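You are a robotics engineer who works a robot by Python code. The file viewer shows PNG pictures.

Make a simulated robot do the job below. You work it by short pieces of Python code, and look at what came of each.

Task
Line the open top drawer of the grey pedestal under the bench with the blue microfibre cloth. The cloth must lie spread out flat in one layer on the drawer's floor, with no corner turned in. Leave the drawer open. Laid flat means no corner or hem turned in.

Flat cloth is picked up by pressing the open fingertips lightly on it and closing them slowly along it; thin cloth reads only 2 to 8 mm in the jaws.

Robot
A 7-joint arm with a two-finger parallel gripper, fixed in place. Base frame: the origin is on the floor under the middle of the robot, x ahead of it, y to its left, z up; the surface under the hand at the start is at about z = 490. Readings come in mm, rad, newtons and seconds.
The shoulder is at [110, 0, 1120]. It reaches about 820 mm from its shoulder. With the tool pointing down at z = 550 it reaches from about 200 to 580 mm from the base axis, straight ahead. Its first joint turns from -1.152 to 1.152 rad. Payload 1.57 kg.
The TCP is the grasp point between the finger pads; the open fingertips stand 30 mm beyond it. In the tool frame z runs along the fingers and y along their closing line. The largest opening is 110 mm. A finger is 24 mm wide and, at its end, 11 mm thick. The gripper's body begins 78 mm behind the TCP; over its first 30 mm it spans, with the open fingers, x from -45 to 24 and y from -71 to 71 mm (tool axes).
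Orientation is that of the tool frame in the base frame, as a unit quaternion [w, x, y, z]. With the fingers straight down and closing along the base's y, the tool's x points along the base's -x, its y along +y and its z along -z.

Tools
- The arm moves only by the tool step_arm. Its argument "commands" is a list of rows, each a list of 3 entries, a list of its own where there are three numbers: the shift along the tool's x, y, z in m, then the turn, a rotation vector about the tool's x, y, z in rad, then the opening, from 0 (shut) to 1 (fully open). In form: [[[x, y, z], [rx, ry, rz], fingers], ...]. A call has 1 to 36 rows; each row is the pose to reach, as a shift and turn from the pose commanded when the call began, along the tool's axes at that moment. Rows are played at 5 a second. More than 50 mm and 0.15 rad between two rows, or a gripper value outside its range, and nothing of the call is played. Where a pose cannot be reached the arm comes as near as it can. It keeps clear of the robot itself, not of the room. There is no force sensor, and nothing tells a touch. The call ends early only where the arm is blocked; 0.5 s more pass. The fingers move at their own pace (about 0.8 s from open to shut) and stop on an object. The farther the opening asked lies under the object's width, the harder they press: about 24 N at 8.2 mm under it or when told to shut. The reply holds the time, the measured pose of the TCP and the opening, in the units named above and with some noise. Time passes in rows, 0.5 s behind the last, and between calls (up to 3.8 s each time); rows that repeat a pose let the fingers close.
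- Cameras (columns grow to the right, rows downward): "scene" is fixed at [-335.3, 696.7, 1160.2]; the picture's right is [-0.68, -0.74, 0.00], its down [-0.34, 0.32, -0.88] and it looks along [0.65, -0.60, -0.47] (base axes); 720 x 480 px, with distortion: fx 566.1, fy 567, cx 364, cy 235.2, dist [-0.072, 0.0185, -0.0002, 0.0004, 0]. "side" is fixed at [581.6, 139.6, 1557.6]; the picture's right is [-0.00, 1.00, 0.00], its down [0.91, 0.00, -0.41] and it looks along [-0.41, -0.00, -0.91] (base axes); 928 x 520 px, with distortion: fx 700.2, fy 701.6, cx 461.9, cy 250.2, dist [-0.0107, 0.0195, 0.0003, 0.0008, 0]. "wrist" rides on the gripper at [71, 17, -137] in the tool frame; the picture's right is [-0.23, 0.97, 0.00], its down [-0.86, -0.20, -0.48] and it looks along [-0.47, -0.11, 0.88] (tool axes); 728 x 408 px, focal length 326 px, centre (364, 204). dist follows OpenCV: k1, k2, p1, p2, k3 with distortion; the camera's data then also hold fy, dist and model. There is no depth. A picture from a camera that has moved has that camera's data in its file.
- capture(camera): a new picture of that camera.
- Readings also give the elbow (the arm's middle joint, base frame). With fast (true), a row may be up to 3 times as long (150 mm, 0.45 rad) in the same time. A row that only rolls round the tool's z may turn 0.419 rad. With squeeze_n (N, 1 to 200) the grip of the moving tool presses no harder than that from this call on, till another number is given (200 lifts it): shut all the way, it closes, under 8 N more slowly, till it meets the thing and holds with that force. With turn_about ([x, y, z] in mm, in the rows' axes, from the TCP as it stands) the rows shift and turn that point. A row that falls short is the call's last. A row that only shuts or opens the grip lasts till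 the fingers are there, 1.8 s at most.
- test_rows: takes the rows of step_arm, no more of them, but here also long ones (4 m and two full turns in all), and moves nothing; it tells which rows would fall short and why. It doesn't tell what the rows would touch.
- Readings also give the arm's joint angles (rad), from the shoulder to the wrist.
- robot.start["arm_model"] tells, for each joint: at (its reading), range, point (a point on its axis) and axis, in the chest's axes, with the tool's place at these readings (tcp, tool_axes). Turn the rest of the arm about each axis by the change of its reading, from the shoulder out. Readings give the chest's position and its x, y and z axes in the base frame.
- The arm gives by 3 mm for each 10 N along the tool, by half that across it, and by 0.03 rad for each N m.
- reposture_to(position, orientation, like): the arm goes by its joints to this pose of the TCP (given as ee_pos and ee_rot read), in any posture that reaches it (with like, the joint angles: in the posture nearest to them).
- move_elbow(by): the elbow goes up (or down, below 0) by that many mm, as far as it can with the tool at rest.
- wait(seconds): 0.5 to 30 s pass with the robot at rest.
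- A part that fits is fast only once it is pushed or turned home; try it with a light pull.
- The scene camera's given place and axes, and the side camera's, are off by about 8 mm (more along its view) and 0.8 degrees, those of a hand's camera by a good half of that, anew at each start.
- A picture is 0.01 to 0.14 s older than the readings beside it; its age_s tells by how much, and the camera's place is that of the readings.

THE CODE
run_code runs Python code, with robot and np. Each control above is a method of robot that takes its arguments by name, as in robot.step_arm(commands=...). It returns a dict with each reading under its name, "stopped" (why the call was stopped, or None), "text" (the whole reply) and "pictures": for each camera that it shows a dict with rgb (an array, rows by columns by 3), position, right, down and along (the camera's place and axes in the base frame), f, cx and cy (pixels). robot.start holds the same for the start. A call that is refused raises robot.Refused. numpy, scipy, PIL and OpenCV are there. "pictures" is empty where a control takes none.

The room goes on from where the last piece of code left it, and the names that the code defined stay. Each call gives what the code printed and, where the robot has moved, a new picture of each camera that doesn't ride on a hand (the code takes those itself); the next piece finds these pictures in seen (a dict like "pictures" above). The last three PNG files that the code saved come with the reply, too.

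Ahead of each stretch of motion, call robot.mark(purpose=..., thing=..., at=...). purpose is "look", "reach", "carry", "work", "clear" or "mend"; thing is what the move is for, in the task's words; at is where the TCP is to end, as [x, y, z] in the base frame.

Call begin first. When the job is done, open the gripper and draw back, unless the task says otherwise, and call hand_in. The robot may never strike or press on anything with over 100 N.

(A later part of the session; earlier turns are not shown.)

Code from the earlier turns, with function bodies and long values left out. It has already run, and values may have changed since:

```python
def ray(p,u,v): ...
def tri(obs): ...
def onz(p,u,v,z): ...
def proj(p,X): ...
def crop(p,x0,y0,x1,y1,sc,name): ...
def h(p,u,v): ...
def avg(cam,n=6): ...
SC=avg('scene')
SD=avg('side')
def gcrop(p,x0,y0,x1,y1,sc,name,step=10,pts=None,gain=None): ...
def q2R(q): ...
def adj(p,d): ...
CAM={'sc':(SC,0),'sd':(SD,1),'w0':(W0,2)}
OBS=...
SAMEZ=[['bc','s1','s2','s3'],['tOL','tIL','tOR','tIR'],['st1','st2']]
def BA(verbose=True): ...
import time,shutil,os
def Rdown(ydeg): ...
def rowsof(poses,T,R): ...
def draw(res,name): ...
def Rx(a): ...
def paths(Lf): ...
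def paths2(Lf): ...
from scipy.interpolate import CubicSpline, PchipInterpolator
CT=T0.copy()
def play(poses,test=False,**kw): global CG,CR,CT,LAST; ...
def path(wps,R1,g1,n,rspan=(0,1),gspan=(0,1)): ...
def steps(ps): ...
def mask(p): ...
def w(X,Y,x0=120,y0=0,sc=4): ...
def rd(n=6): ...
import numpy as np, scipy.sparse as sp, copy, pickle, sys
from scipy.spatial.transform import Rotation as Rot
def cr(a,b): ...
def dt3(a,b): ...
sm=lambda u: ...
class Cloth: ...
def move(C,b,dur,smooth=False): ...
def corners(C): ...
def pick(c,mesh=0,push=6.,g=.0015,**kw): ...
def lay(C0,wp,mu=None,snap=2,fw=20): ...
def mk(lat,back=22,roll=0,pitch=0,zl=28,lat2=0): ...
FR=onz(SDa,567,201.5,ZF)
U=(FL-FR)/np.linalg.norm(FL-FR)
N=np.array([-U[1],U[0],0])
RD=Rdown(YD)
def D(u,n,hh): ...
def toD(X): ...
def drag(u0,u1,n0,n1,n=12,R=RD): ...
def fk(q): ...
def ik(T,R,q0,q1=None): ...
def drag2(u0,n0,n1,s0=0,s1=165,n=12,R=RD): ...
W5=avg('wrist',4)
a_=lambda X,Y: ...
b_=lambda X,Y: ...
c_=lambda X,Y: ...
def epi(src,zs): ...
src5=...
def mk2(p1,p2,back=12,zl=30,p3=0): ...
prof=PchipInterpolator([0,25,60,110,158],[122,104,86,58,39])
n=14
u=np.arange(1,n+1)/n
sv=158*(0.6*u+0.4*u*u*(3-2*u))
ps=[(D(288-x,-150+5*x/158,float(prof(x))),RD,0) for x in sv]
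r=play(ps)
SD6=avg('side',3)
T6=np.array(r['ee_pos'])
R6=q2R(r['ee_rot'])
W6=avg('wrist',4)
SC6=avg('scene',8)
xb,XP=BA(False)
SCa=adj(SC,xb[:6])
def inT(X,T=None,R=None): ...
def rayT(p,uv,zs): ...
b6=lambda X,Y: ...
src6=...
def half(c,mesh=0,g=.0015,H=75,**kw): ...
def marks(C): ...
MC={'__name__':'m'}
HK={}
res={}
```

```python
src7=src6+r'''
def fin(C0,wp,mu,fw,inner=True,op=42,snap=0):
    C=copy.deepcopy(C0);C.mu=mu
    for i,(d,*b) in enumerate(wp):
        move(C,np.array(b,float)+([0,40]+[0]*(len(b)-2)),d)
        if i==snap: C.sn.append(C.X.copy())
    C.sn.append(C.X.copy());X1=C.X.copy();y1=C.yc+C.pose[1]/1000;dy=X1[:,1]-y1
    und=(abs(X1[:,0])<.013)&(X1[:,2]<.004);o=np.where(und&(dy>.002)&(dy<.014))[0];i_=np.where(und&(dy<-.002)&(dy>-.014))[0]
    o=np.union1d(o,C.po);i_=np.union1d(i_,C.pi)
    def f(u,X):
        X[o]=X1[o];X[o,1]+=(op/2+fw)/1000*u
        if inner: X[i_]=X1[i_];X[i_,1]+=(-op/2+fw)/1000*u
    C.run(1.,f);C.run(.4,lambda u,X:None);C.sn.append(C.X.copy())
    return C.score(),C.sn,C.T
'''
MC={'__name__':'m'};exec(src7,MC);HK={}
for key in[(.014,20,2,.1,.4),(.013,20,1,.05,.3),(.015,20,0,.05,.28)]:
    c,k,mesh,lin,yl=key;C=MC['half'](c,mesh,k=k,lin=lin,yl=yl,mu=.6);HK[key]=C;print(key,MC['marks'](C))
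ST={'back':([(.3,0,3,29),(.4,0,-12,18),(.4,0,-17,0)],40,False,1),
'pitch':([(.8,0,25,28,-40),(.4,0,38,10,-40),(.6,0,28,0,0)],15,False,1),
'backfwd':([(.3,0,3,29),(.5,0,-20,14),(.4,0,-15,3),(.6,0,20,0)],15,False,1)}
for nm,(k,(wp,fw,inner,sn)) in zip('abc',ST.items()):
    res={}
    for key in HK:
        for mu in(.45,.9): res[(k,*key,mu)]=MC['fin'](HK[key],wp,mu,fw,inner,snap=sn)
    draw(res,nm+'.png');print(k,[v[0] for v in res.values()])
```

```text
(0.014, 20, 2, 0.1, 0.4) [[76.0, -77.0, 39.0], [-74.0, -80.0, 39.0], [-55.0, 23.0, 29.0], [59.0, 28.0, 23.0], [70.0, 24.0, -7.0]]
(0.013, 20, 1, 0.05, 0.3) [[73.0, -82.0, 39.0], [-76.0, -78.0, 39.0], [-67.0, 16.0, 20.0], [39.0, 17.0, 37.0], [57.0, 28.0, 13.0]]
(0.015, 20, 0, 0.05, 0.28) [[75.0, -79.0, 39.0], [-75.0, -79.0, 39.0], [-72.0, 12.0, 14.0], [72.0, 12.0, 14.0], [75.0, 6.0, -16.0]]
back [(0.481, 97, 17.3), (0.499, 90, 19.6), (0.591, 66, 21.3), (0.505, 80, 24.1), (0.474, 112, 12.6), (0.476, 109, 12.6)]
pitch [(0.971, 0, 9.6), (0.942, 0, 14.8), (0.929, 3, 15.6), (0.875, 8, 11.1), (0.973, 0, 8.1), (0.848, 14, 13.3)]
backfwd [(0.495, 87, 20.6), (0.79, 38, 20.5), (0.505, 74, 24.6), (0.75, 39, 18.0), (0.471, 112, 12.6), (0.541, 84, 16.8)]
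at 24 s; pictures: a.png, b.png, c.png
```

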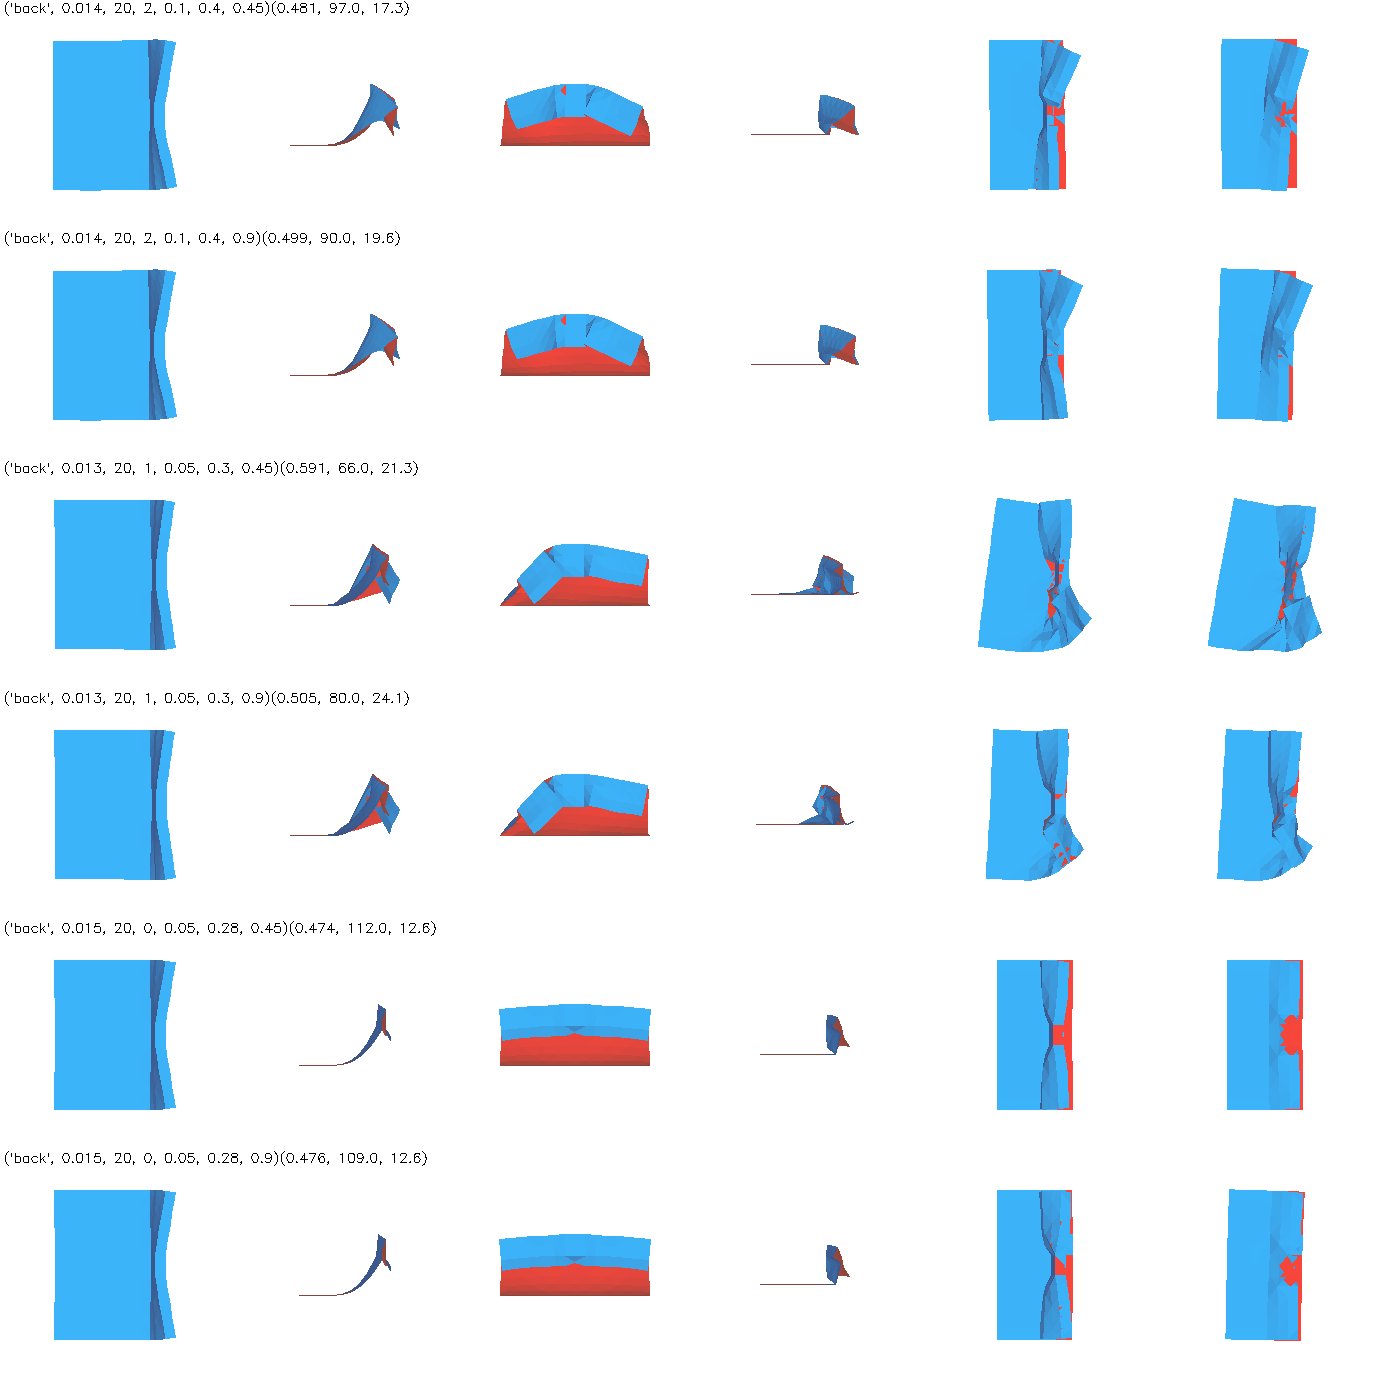

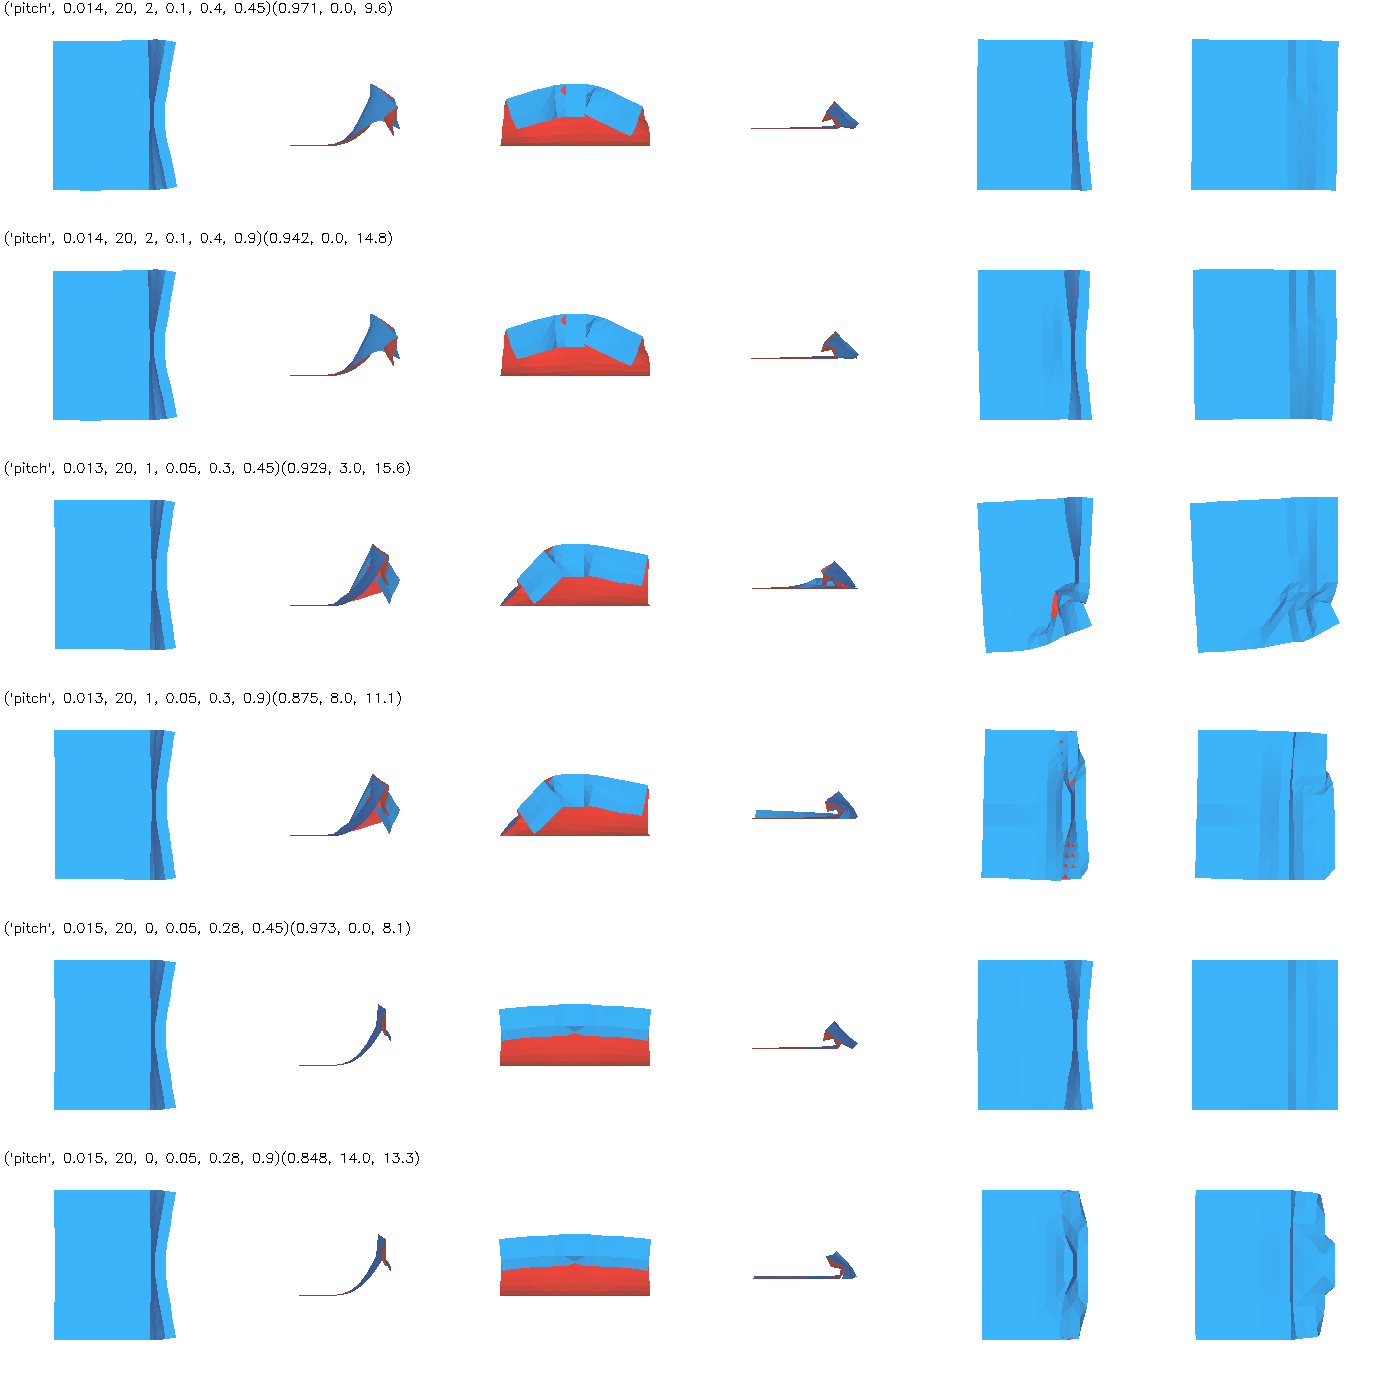

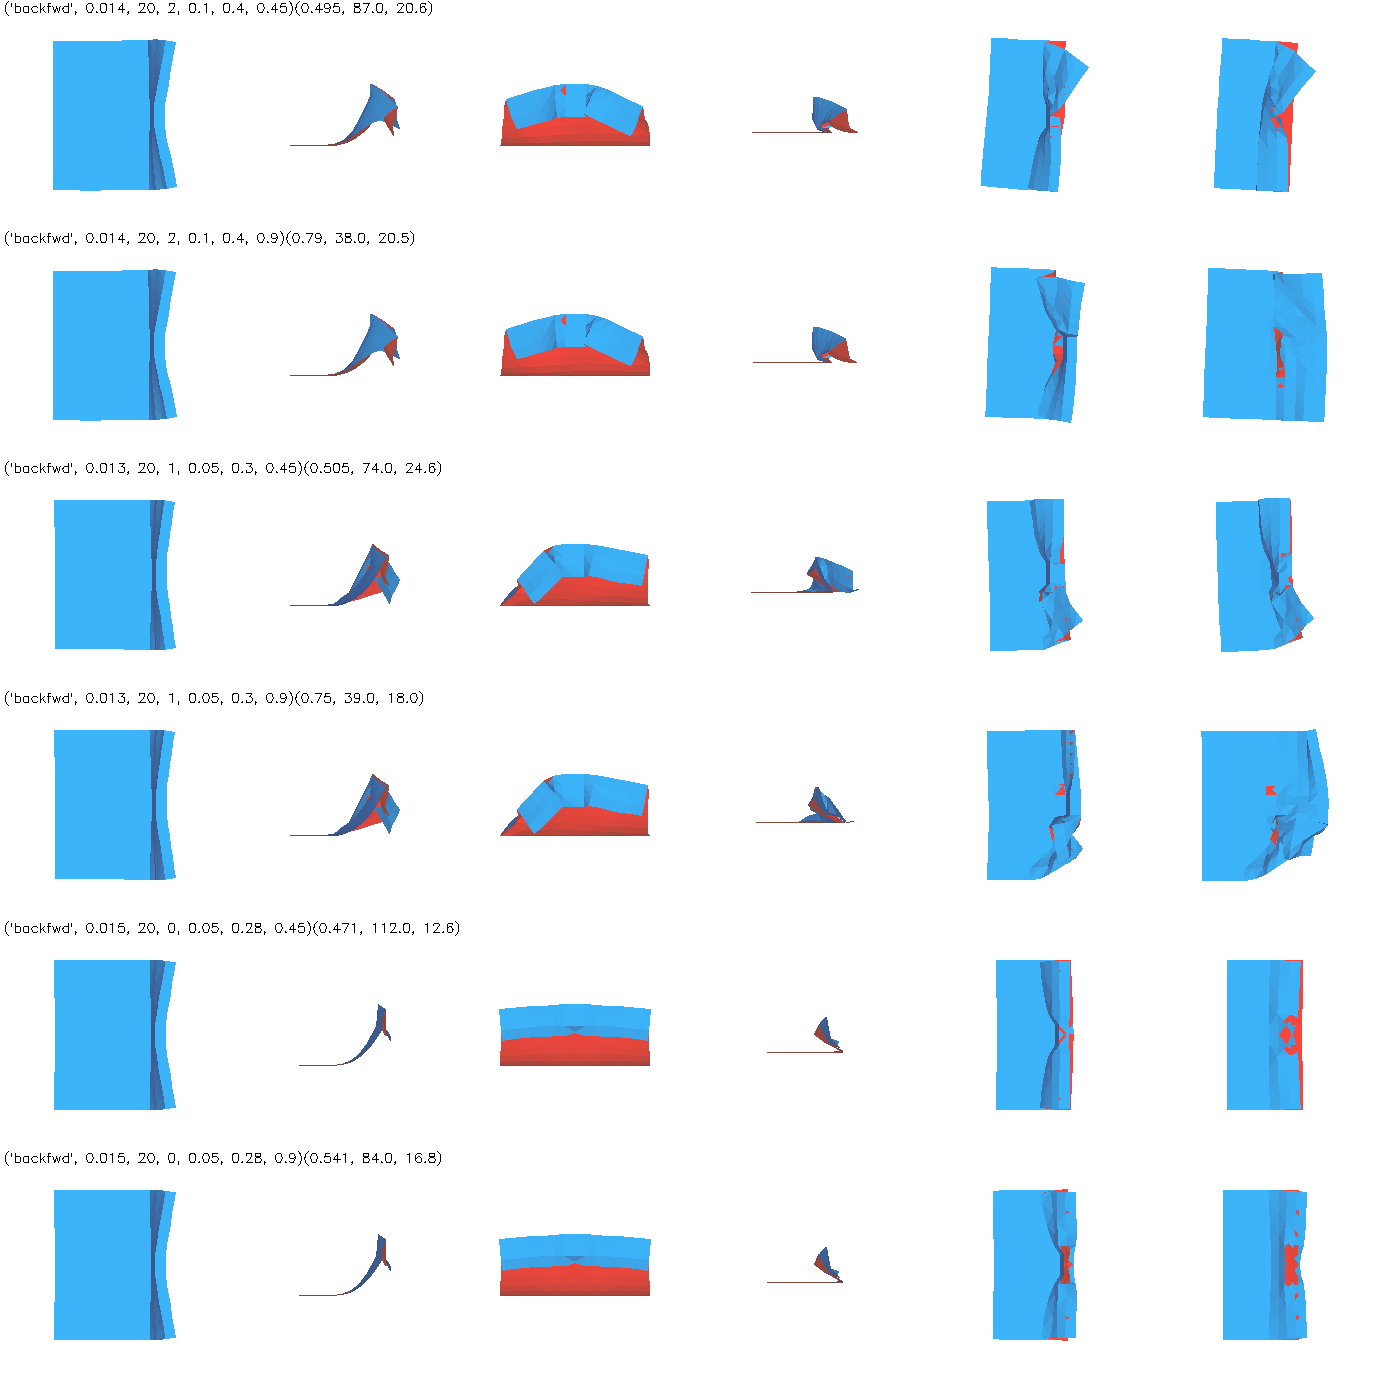

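```python
ST={'p40':([(.7,0,14,36,-40),(.6,0,34,11,-40),(.7,0,24,0,0)],12,False,1),
'p52':([(.8,0,14,36,-52),(.6,0,34,12,-52),(.4,0,30,7,-30),(.5,0,22,0,0)],14,False,1),
'p45low':([(.8,0,16,34,-45),(.6,0,36,14,-45),(.4,0,28,7,-35),(.6,0,24,0,0)],4,True,1)}
for nm,(k,(wp,fw,inner,sn)) in zip('abc',ST.items()):
    res={}
    for key in HK:
        for mu in(.5,.9): res[(k,*key,mu)]=MC['fin'](HK[key],wp,mu,fw,inner,snap=sn)
    draw(res,nm+'.png');print(k,[v[0] for v in res.values()])
ZF=490.5;FR[2]=ZF
def PP(u,n,hh,deg):
    # fingertip middle at (u,n,hh); fingers tipped forward (toward -U) by deg
    R=RD@Rot.from_rotvec([-np.radians(deg),0,0]).as_matrix()
    return FR+U*u+N*n+[0,0,hh]-30*R[:,2],R
print(PP(130,-145,38,45)[1][:,2]@U,toD(CT-[0,0,30]))
```

```text
p40 [(0.946, 0, 12.1), (0.89, 1, 17.9), (0.848, 14, 14.3), (0.832, 15, 14.0), (0.851, 12, 13.9), (0.502, 72, 30.4)]
p52 [(0.949, 0, 11.6), (0.598, 70, 16.3), (0.725, 42, 24.8), (0.545, 84, 19.2), (0.923, 0, 12.1), (0.511, 86, 21.4)]
p45low [(0.492, 83, 31.1), (0.465, 84, 40.7), (0.357, 115, 34.5), (0.465, 78, 37.1), (0.434, 100, 49.8), (0.404, 92, 28.1)]
-0.7071067811865476 [ 130. -145.   38.]
at 24 s; pictures: a.png, b.png, c.png
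```

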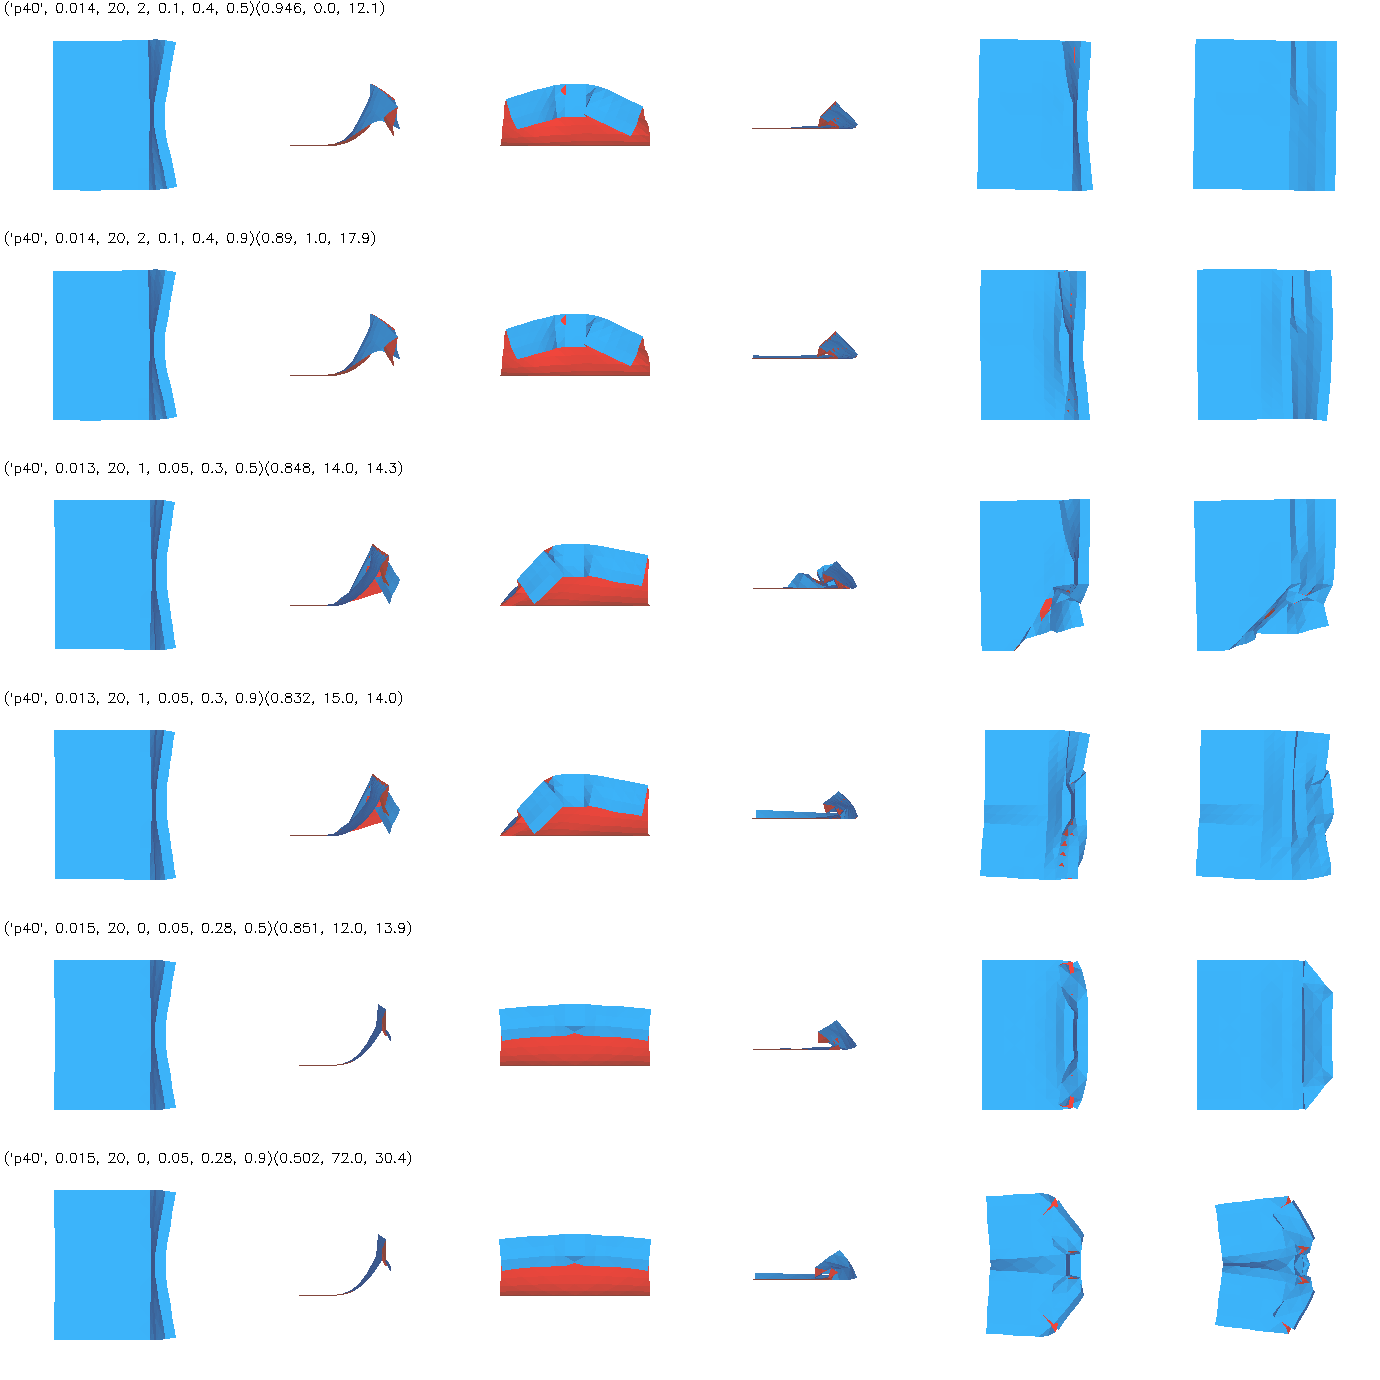

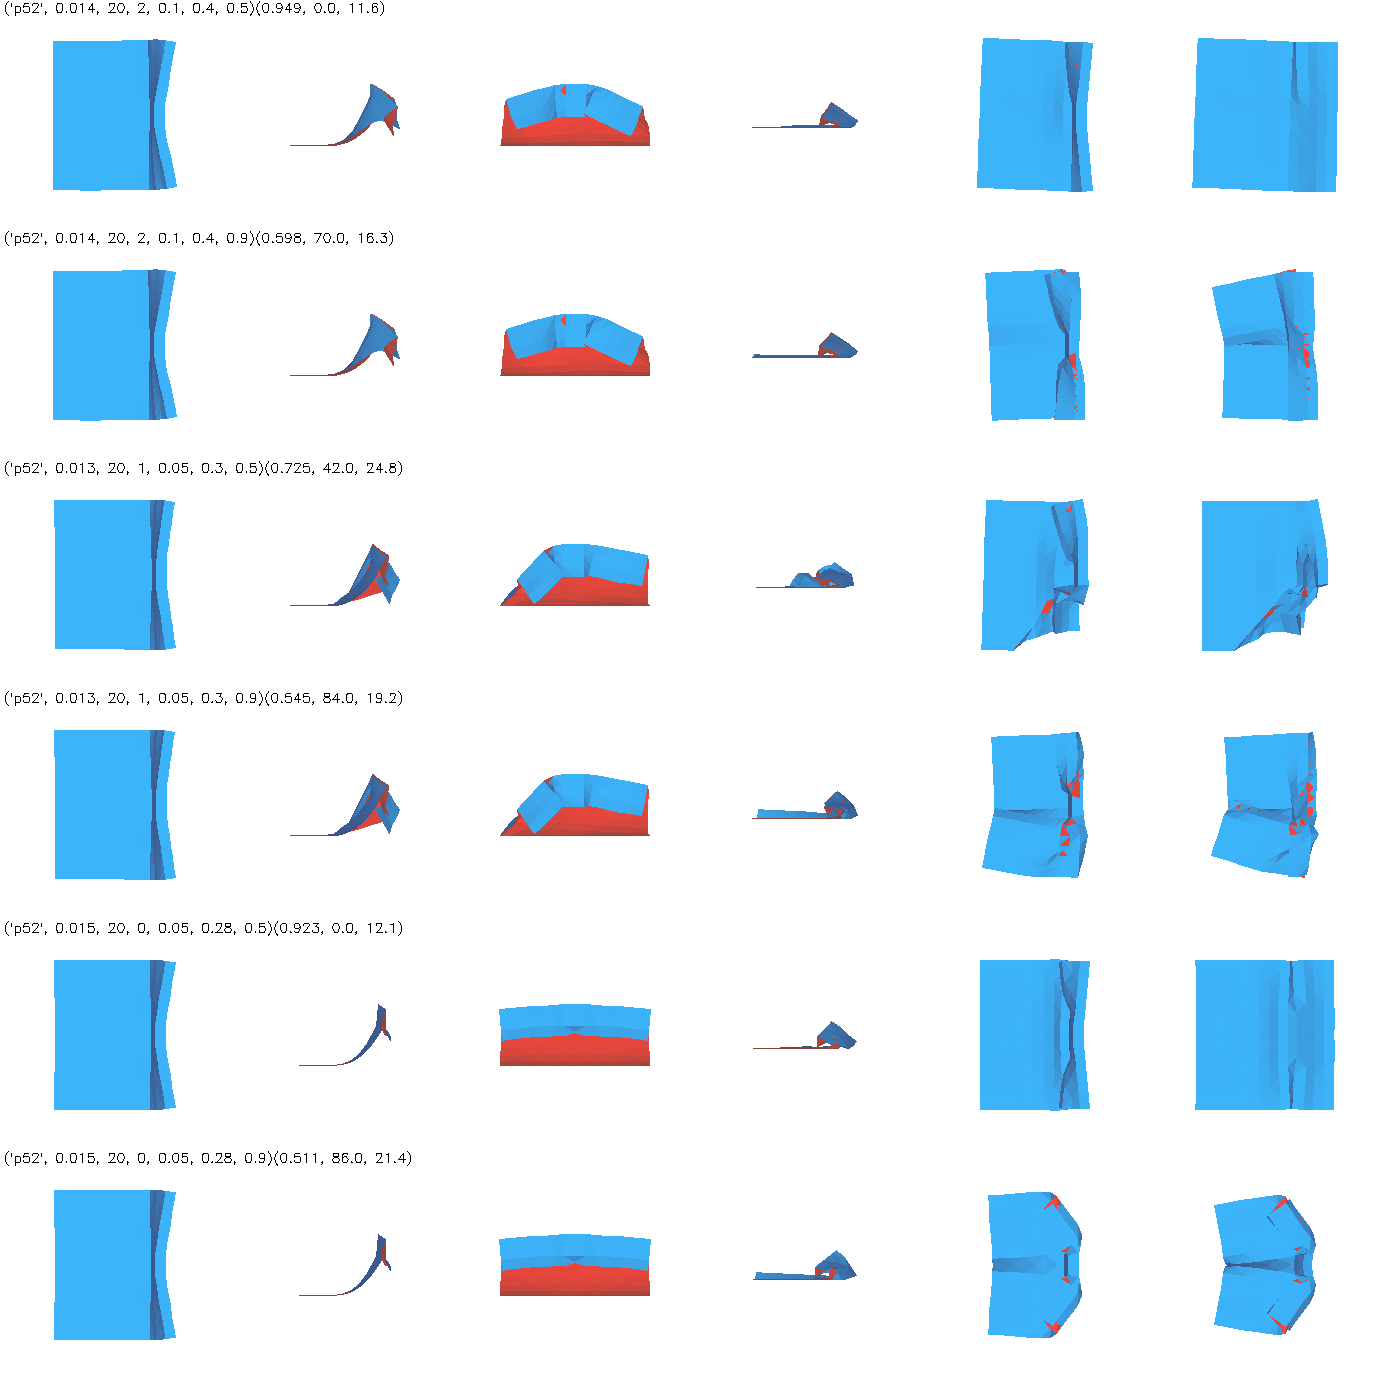

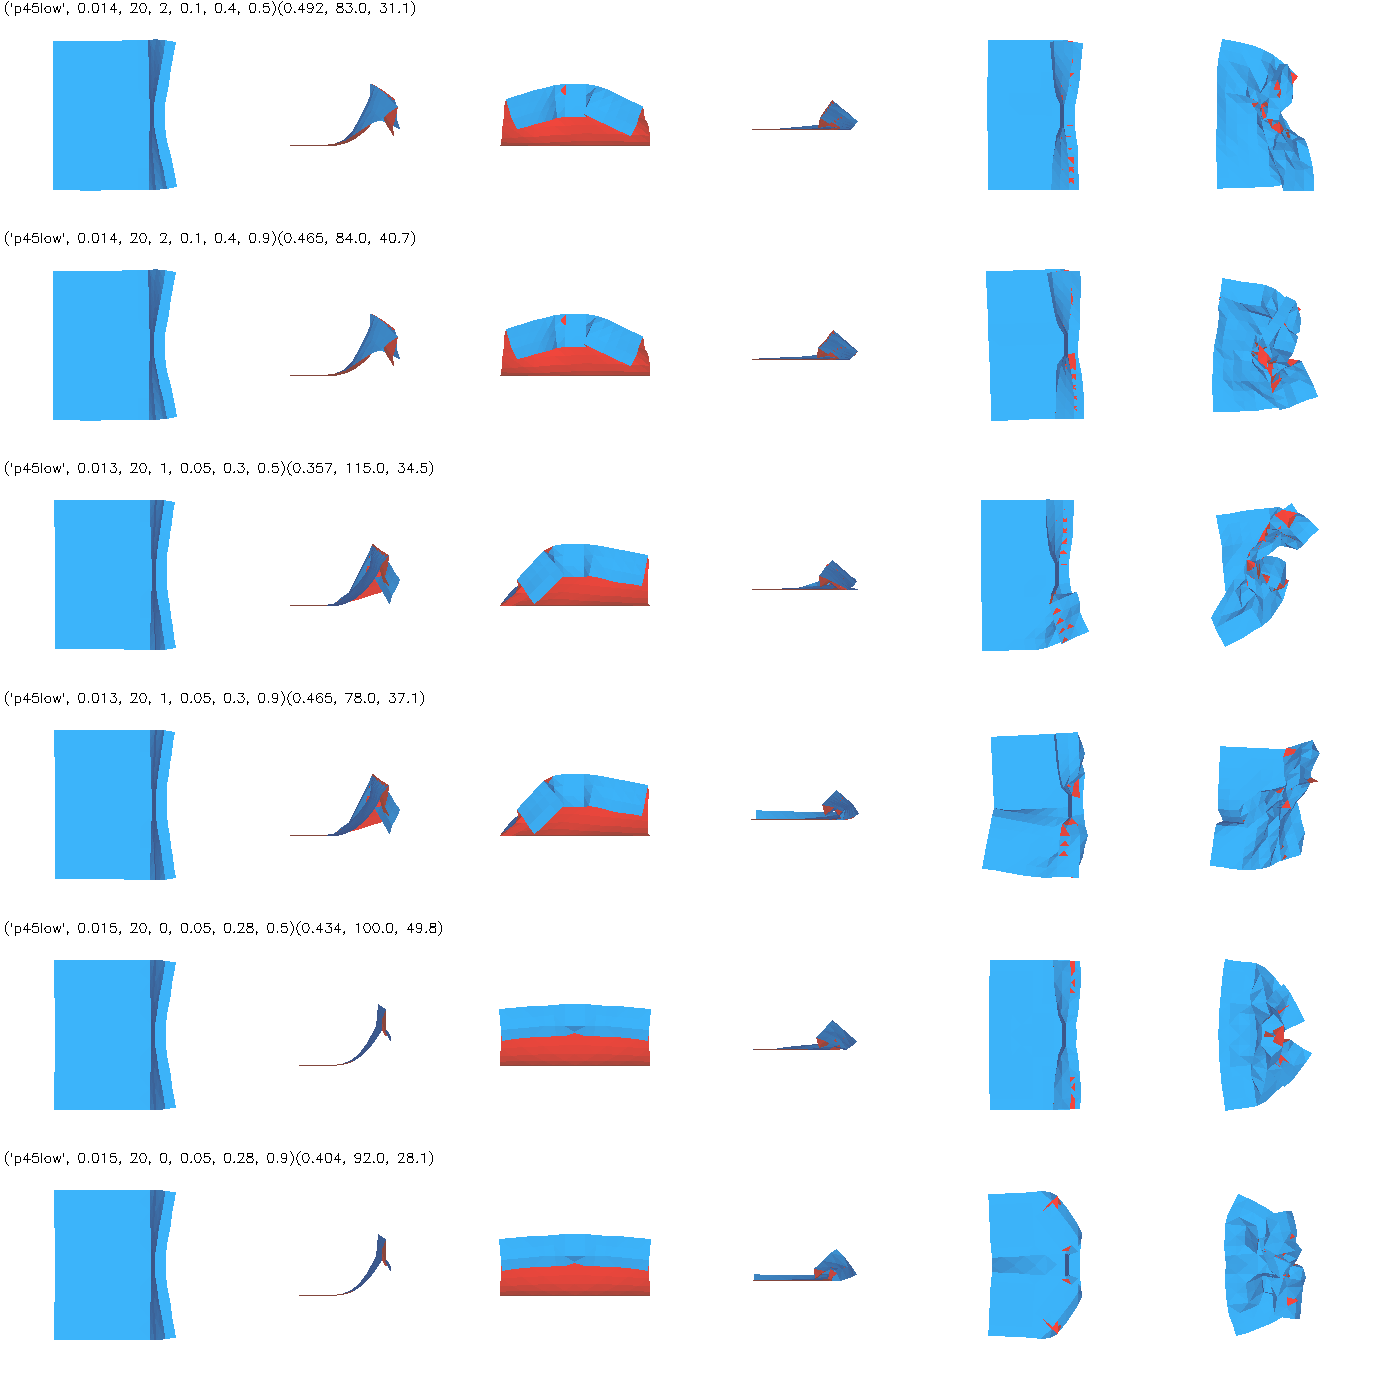

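```python
for key in[(.012,40,2,1.,.5),(.014,20,2,.4,.5),(.015,20,1,.15,.4),(.016,20,0,.1,.35)]:
    c,k,mesh,lin,yl=key;C=MC['half'](c,mesh,k=k,lin=lin,yl=yl,mu=.6);HK[key]=C;print(key,MC['marks'](C))
ENS=[((.014,20,2,.1,.4),.5),((.014,20,2,.1,.4),.85),((.012,40,2,1.,.5),.7),((.015,20,1,.15,.4),.7),((.016,20,0,.1,.35),.7)]
LOG=[]
def wpof(p,f1,y1,h1,y2,h2,y3): return [(.6,0,y1,h1,-p*f1),(.5,0,y2,h2,-p),(.6,0,y3,0,0)]
def ev(prm):
    sc=[MC['fin'](HK[k],wpof(*prm),mu,14,False)[0] for k,mu in ENS];LOG.append((prm,sc));print(prm,round(np.mean([x[0] for x in sc]),3),sc)
t=time.time()
for prm in[(40,1,25,28,38,10,28),(28,.8,22,28,36,10,28),(28,.8,16,30,24,12,22),(15,1,14,28,20,12,20),(0,1,6,28,12,12,18),(35,.6,20,28,36,9,33)]: ev(prm)
print(time.time()-t)
```

```text
(0.012, 40, 2, 1.0, 0.5) [[76.0, -76.0, 39.0], [-73.0, -80.0, 39.0], [-49.0, 23.0, 31.0], [52.0, 38.0, 22.0], [67.0, 26.0, -2.0]]
(0.014, 20, 2, 0.4, 0.5) [[75.0, -78.0, 39.0], [-74.0, -80.0, 39.0], [-54.0, 27.0, 28.0], [62.0, 33.0, 16.0], [72.0, 19.0, -10.0]]
(0.015, 20, 1, 0.15, 0.4) [[74.0, -80.0, 39.0], [-76.0, -78.0, 39.0], [-67.0, 25.0, 15.0], [62.0, 22.0, 24.0], [71.0, 21.0, -6.0]]
(0.016, 20, 0, 0.1, 0.35) [[75.0, -79.0, 39.0], [-75.0, -79.0, 39.0], [-68.0, 22.0, 16.0], [68.0, 22.0, 16.0], [74.0, 13.0, -14.0]]
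(40, 1, 25, 28, 38, 10, 28) 0.953 [(0.963, 0, 11.1), (0.94, 0, 15.0), (0.946, 8, 11.4), (0.957, 0, 12.8), (0.958, 0, 11.2)]
(28, 0.8, 22, 28, 36, 10, 28) 0.936 [(0.963, 0, 11.8), (0.897, 10, 14.3), (0.942, 11, 10.8), (0.92, 7, 12.4), (0.96, 0, 11.0)]
(28, 0.8, 16, 30, 24, 12, 22) 0.927 [(0.96, 0, 12.5), (0.88, 13, 13.9), (0.937, 11, 10.3), (0.898, 12, 12.7), (0.958, 0, 11.4)]
(15, 1, 14, 28, 20, 12, 20) 0.94 [(0.963, 0, 12.7), (0.863, 15, 13.9), (0.96, 6, 9.8), (0.954, 0, 13.9), (0.961, 0, 11.0)]
(0, 1, 6, 28, 12, 12, 18) 0.798 [(0.739, 42, 16.9), (0.743, 45, 15.6), (0.806, 28, 21.0), (0.77, 42, 11.6), (0.932, 2, 15.5)]
(35, 0.6, 20, 28, 36, 9, 33) 0.935 [(0.96, 0, 12.1), (0.889, 12, 13.9), (0.96, 7, 10.2), (0.906, 10, 12.8), (0.958, 0, 11.3)]
62.84953737258911
at 24 s; pictures: none, as the robot has not moved
```

```python
def seg(a,b,n,g=0): 
    a=np.array(a,float);b=np.array(b,float)
    return [(*PP(*(a+(b-a)*f)),g) for f in np.arange(1,n+1)/n]
s1=seg((130,-145,38,0),(104,-145,26,36),7)
s2=seg((104,-145,26,36),(93,-145,10,36),3)+seg((93,-145,10,36),(102,-145,0,0),6)
print(steps(s1+s2),play(s1+s2+[(*PP(75,-145,0,0),.4),(*PP(75,-145,150,0),.4)],test=True))
q=np.array(LAST['joint angles'])
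for p,R,g in s1+s2:
    q,e=ik(p,R,q);P_=fk(q)[2]
    print(q.round(2).tolist(),round(e,1),'elbow',toD(P_[3]).round(),'j5',toD(P_[4]).round(),'wrist',toD(P_[5]).round())
```

```text
(np.float64(6.472162612982562), 0.10471975511965982) would fall short: row 7, 8, 9, 10, 15 (row 7: joint 2 at its end (1 is at the shoulder); short by 3.0 mm and 0.07 rad; another posture of the arm reaches the last pose)
[-0.89, 1.77, 0.31, 1.62, -2.07, 0.34, 0.6] 0.0 elbow [ 152. -241.  537.] j5 [ 157. -217.  459.] wrist [ 150. -145.  302.]
[-0.86, 1.8, 0.42, 1.54, -1.63, 0.4, 0.13] 0.0 elbow [ 151. -248.  529.] j5 [ 160. -216.  454.] wrist [ 170. -145.  297.]
[-0.79, 1.87, 0.59, 1.42, -1.4, 0.59, -0.21] 0.0 elbow [ 146. -266.  509.] j5 [ 164. -226.  440.] wrist [ 190. -145.  290.]
[-0.76, 1.94, 0.71, 1.27, -1.26, 0.77, -0.44] 0.0 elbow [ 138. -272.  490.] j5 [ 166. -229.  425.] wrist [ 209. -145.  281.]
[-0.77, 2.01, 0.83, 1.09, -1.16, 0.93, -0.63] 0.0 elbow [ 127. -267.  469.] j5 [ 166. -225.  409.] wrist [ 227. -145.  270.]
[-0.88, 2.06, 0.82, 0.81, -0.92, 1.07, -0.87] 0.0 elbow [ 115. -236.  455.] j5 [ 165. -204.  398.] wrist [ 245. -145.  257.]
[-1.04, 2.06, 0.54, 0.57, -0.42, 1.14, -1.12] 12.1 elbow [ 104. -199.  451.] j5 [ 162. -173.  398.] wrist [ 251. -148.  253.]
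[-1.04, 2.06, 0.51, 0.59, -0.4, 1.11, -1.12] 13.8 elbow [ 103. -198.  450.] j5 [ 160. -172.  397.] wrist [ 246. -148.  249.]
[-1.04, 2.06, 0.49, 0.61, -0.38, 1.09, -1.12] 15.6 elbow [ 103. -197.  450.] j5 [ 159. -171.  395.] wrist [ 241. -149.  246.]
[-1.05, 2.06, 0.47, 0.63, -0.36, 1.06, -1.12] 17.5 elbow [ 102. -197.  450.] j5 [ 157. -170.  394.] wrist [ 236. -149.  242.]
[-1.07, 2.05, 0.43, 0.68, -0.35, 0.95, -1.1] 0.0 elbow [ 103. -193.  452.] j5 [ 154. -165.  394.] wrist [ 228. -145.  240.]
[-1.09, 1.94, 0.31, 0.96, -0.3, 0.66, -1.04] 0.0 elbow [ 118. -185.  483.] j5 [ 156. -157.  415.] wrist [ 205. -145.  251.]
[-1.12, 1.88, 0.25, 1.17, -0.37, 0.41, -0.91] 0.0 elbow [ 123. -175.  502.] j5 [ 150. -149.  428.] wrist [ 180. -145.  259.]
[-1.12, 1.84, 0.18, 1.44, -1.04, 0.13, -0.22] 0.0 elbow [ 128. -175.  515.] j5 [ 140. -156.  436.] wrist [ 155. -145.  264.]
[-0.79, 1.93, 0.44, 1.55, -2.09, 0.5, 0.47] 0.0 elbow [ 137. -270.  488.] j5 [ 138. -237.  413.] wrist [ 128. -145.  267.]
[-0.71, 1.99, 0.49, 1.61, -2.36, 0.66, 0.64] 0.0 elbow [ 129. -291.  472.] j5 [ 125. -254.  398.] wrist [ 102. -145.  267.]
at 24 s; pictures: scene, side
```

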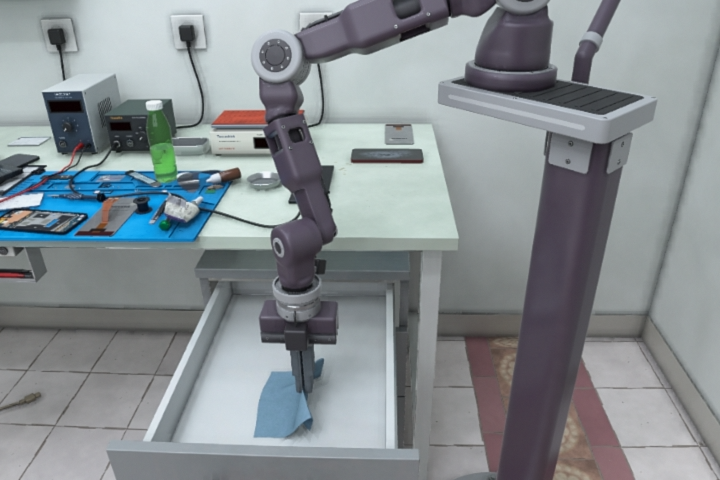

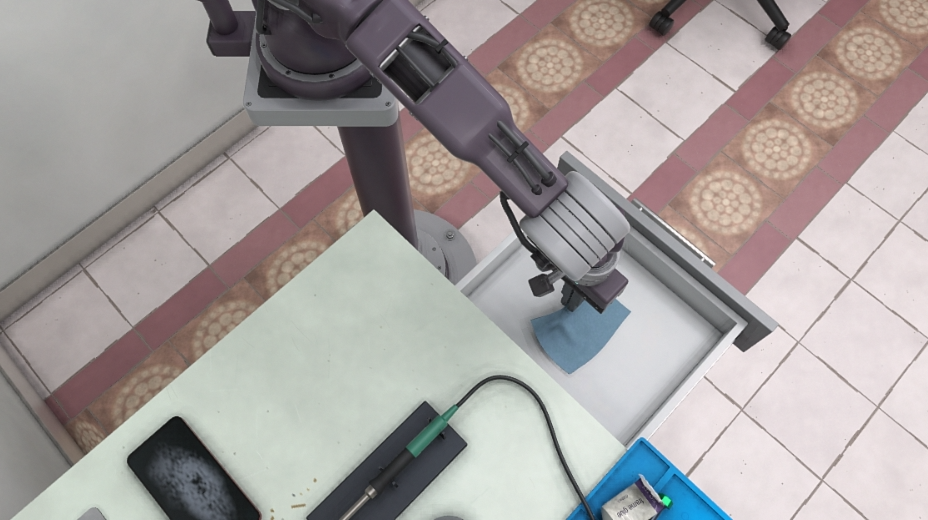

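```python
for p in(28,25,22,18):
  for nb in(6,10):
    s1=seg((130,-145,38,0),(107,-145,27,p),6)
    s2=seg((107,-145,27,p),(95,-145,10,p),3)+seg((95,-145,10,p),(102,-145,0,0),nb)
    s3=[(*PP(102-5*i,-145,0,0),.08*i) for i in range(1,7)]+[(*PP(75,-145,40*i,0),.5) for i in range(1,4)]
    print(p,nb,play(s1+s2+s3,test=True)[:150])
```

```text
28 6 every row is in reach
28 10 every row is in reach
25 6 every row is in reach
25 10 every row is in reach
22 6 every row is in reach
22 10 every row is in reach
18 6 every row is in reach
18 10 every row is in reach
at 24 s; pictures: scene, side
```

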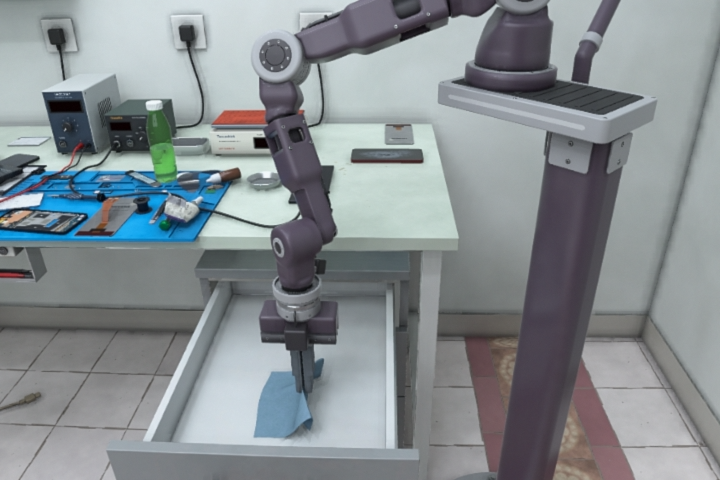

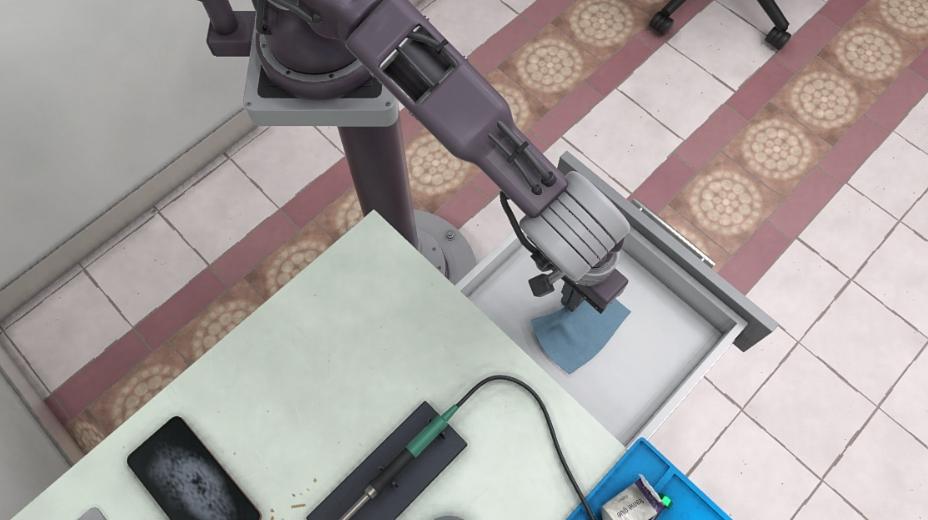

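```python
s1=[(*PP(u_,-145,h_,p_),0) for u_,h_,p_ in[(128,38,3),(125,37.5,8),(121,36.5,13),(117,35,18),(113,32.5,23),(110,30,26.5),(108,28,28)]]
print(steps(s1),play(s1,test=True))
robot.mark(purpose='carry',thing='blue microfibre cloth',at=s1[-1][0].tolist())
r=play(s1)
def look(tag=''):
    global Wn,SCn,SDn,Tn,Rn,Wna
    Wn=avg('wrist',3);SCn=avg('scene',5);SDn=avg('side',3);Tn=np.array(LAST['ee_pos']);Rn=q2R(LAST['ee_rot']);Wna=adj(Wn,xb[12:18])
    gcrop(Wn,100,0,560,290,3,'a.png',step=20);gcrop(SCn,240,340,380,450,10,'b.png',gain=(30,220));gcrop(SDn,480,230,660,390,7,'c.png')
look()
```

```text
(np.float64(3.751119922613402), 0.08726646259971652) every row is in reach
t 25.9 stopped None cmd [220.  304.4 545. ] meas [221.5, 305.0, 546.7] diff [1.5 0.6 1.7] rot err mrad [-1.1  1.9 -0.3] open 1.9 q [-0.826, 2.014, 0.794, 0.979, -1.011, 0.967, -0.745]
at 26 s; pictures: scene, side, a.png, b.png, c.png
```

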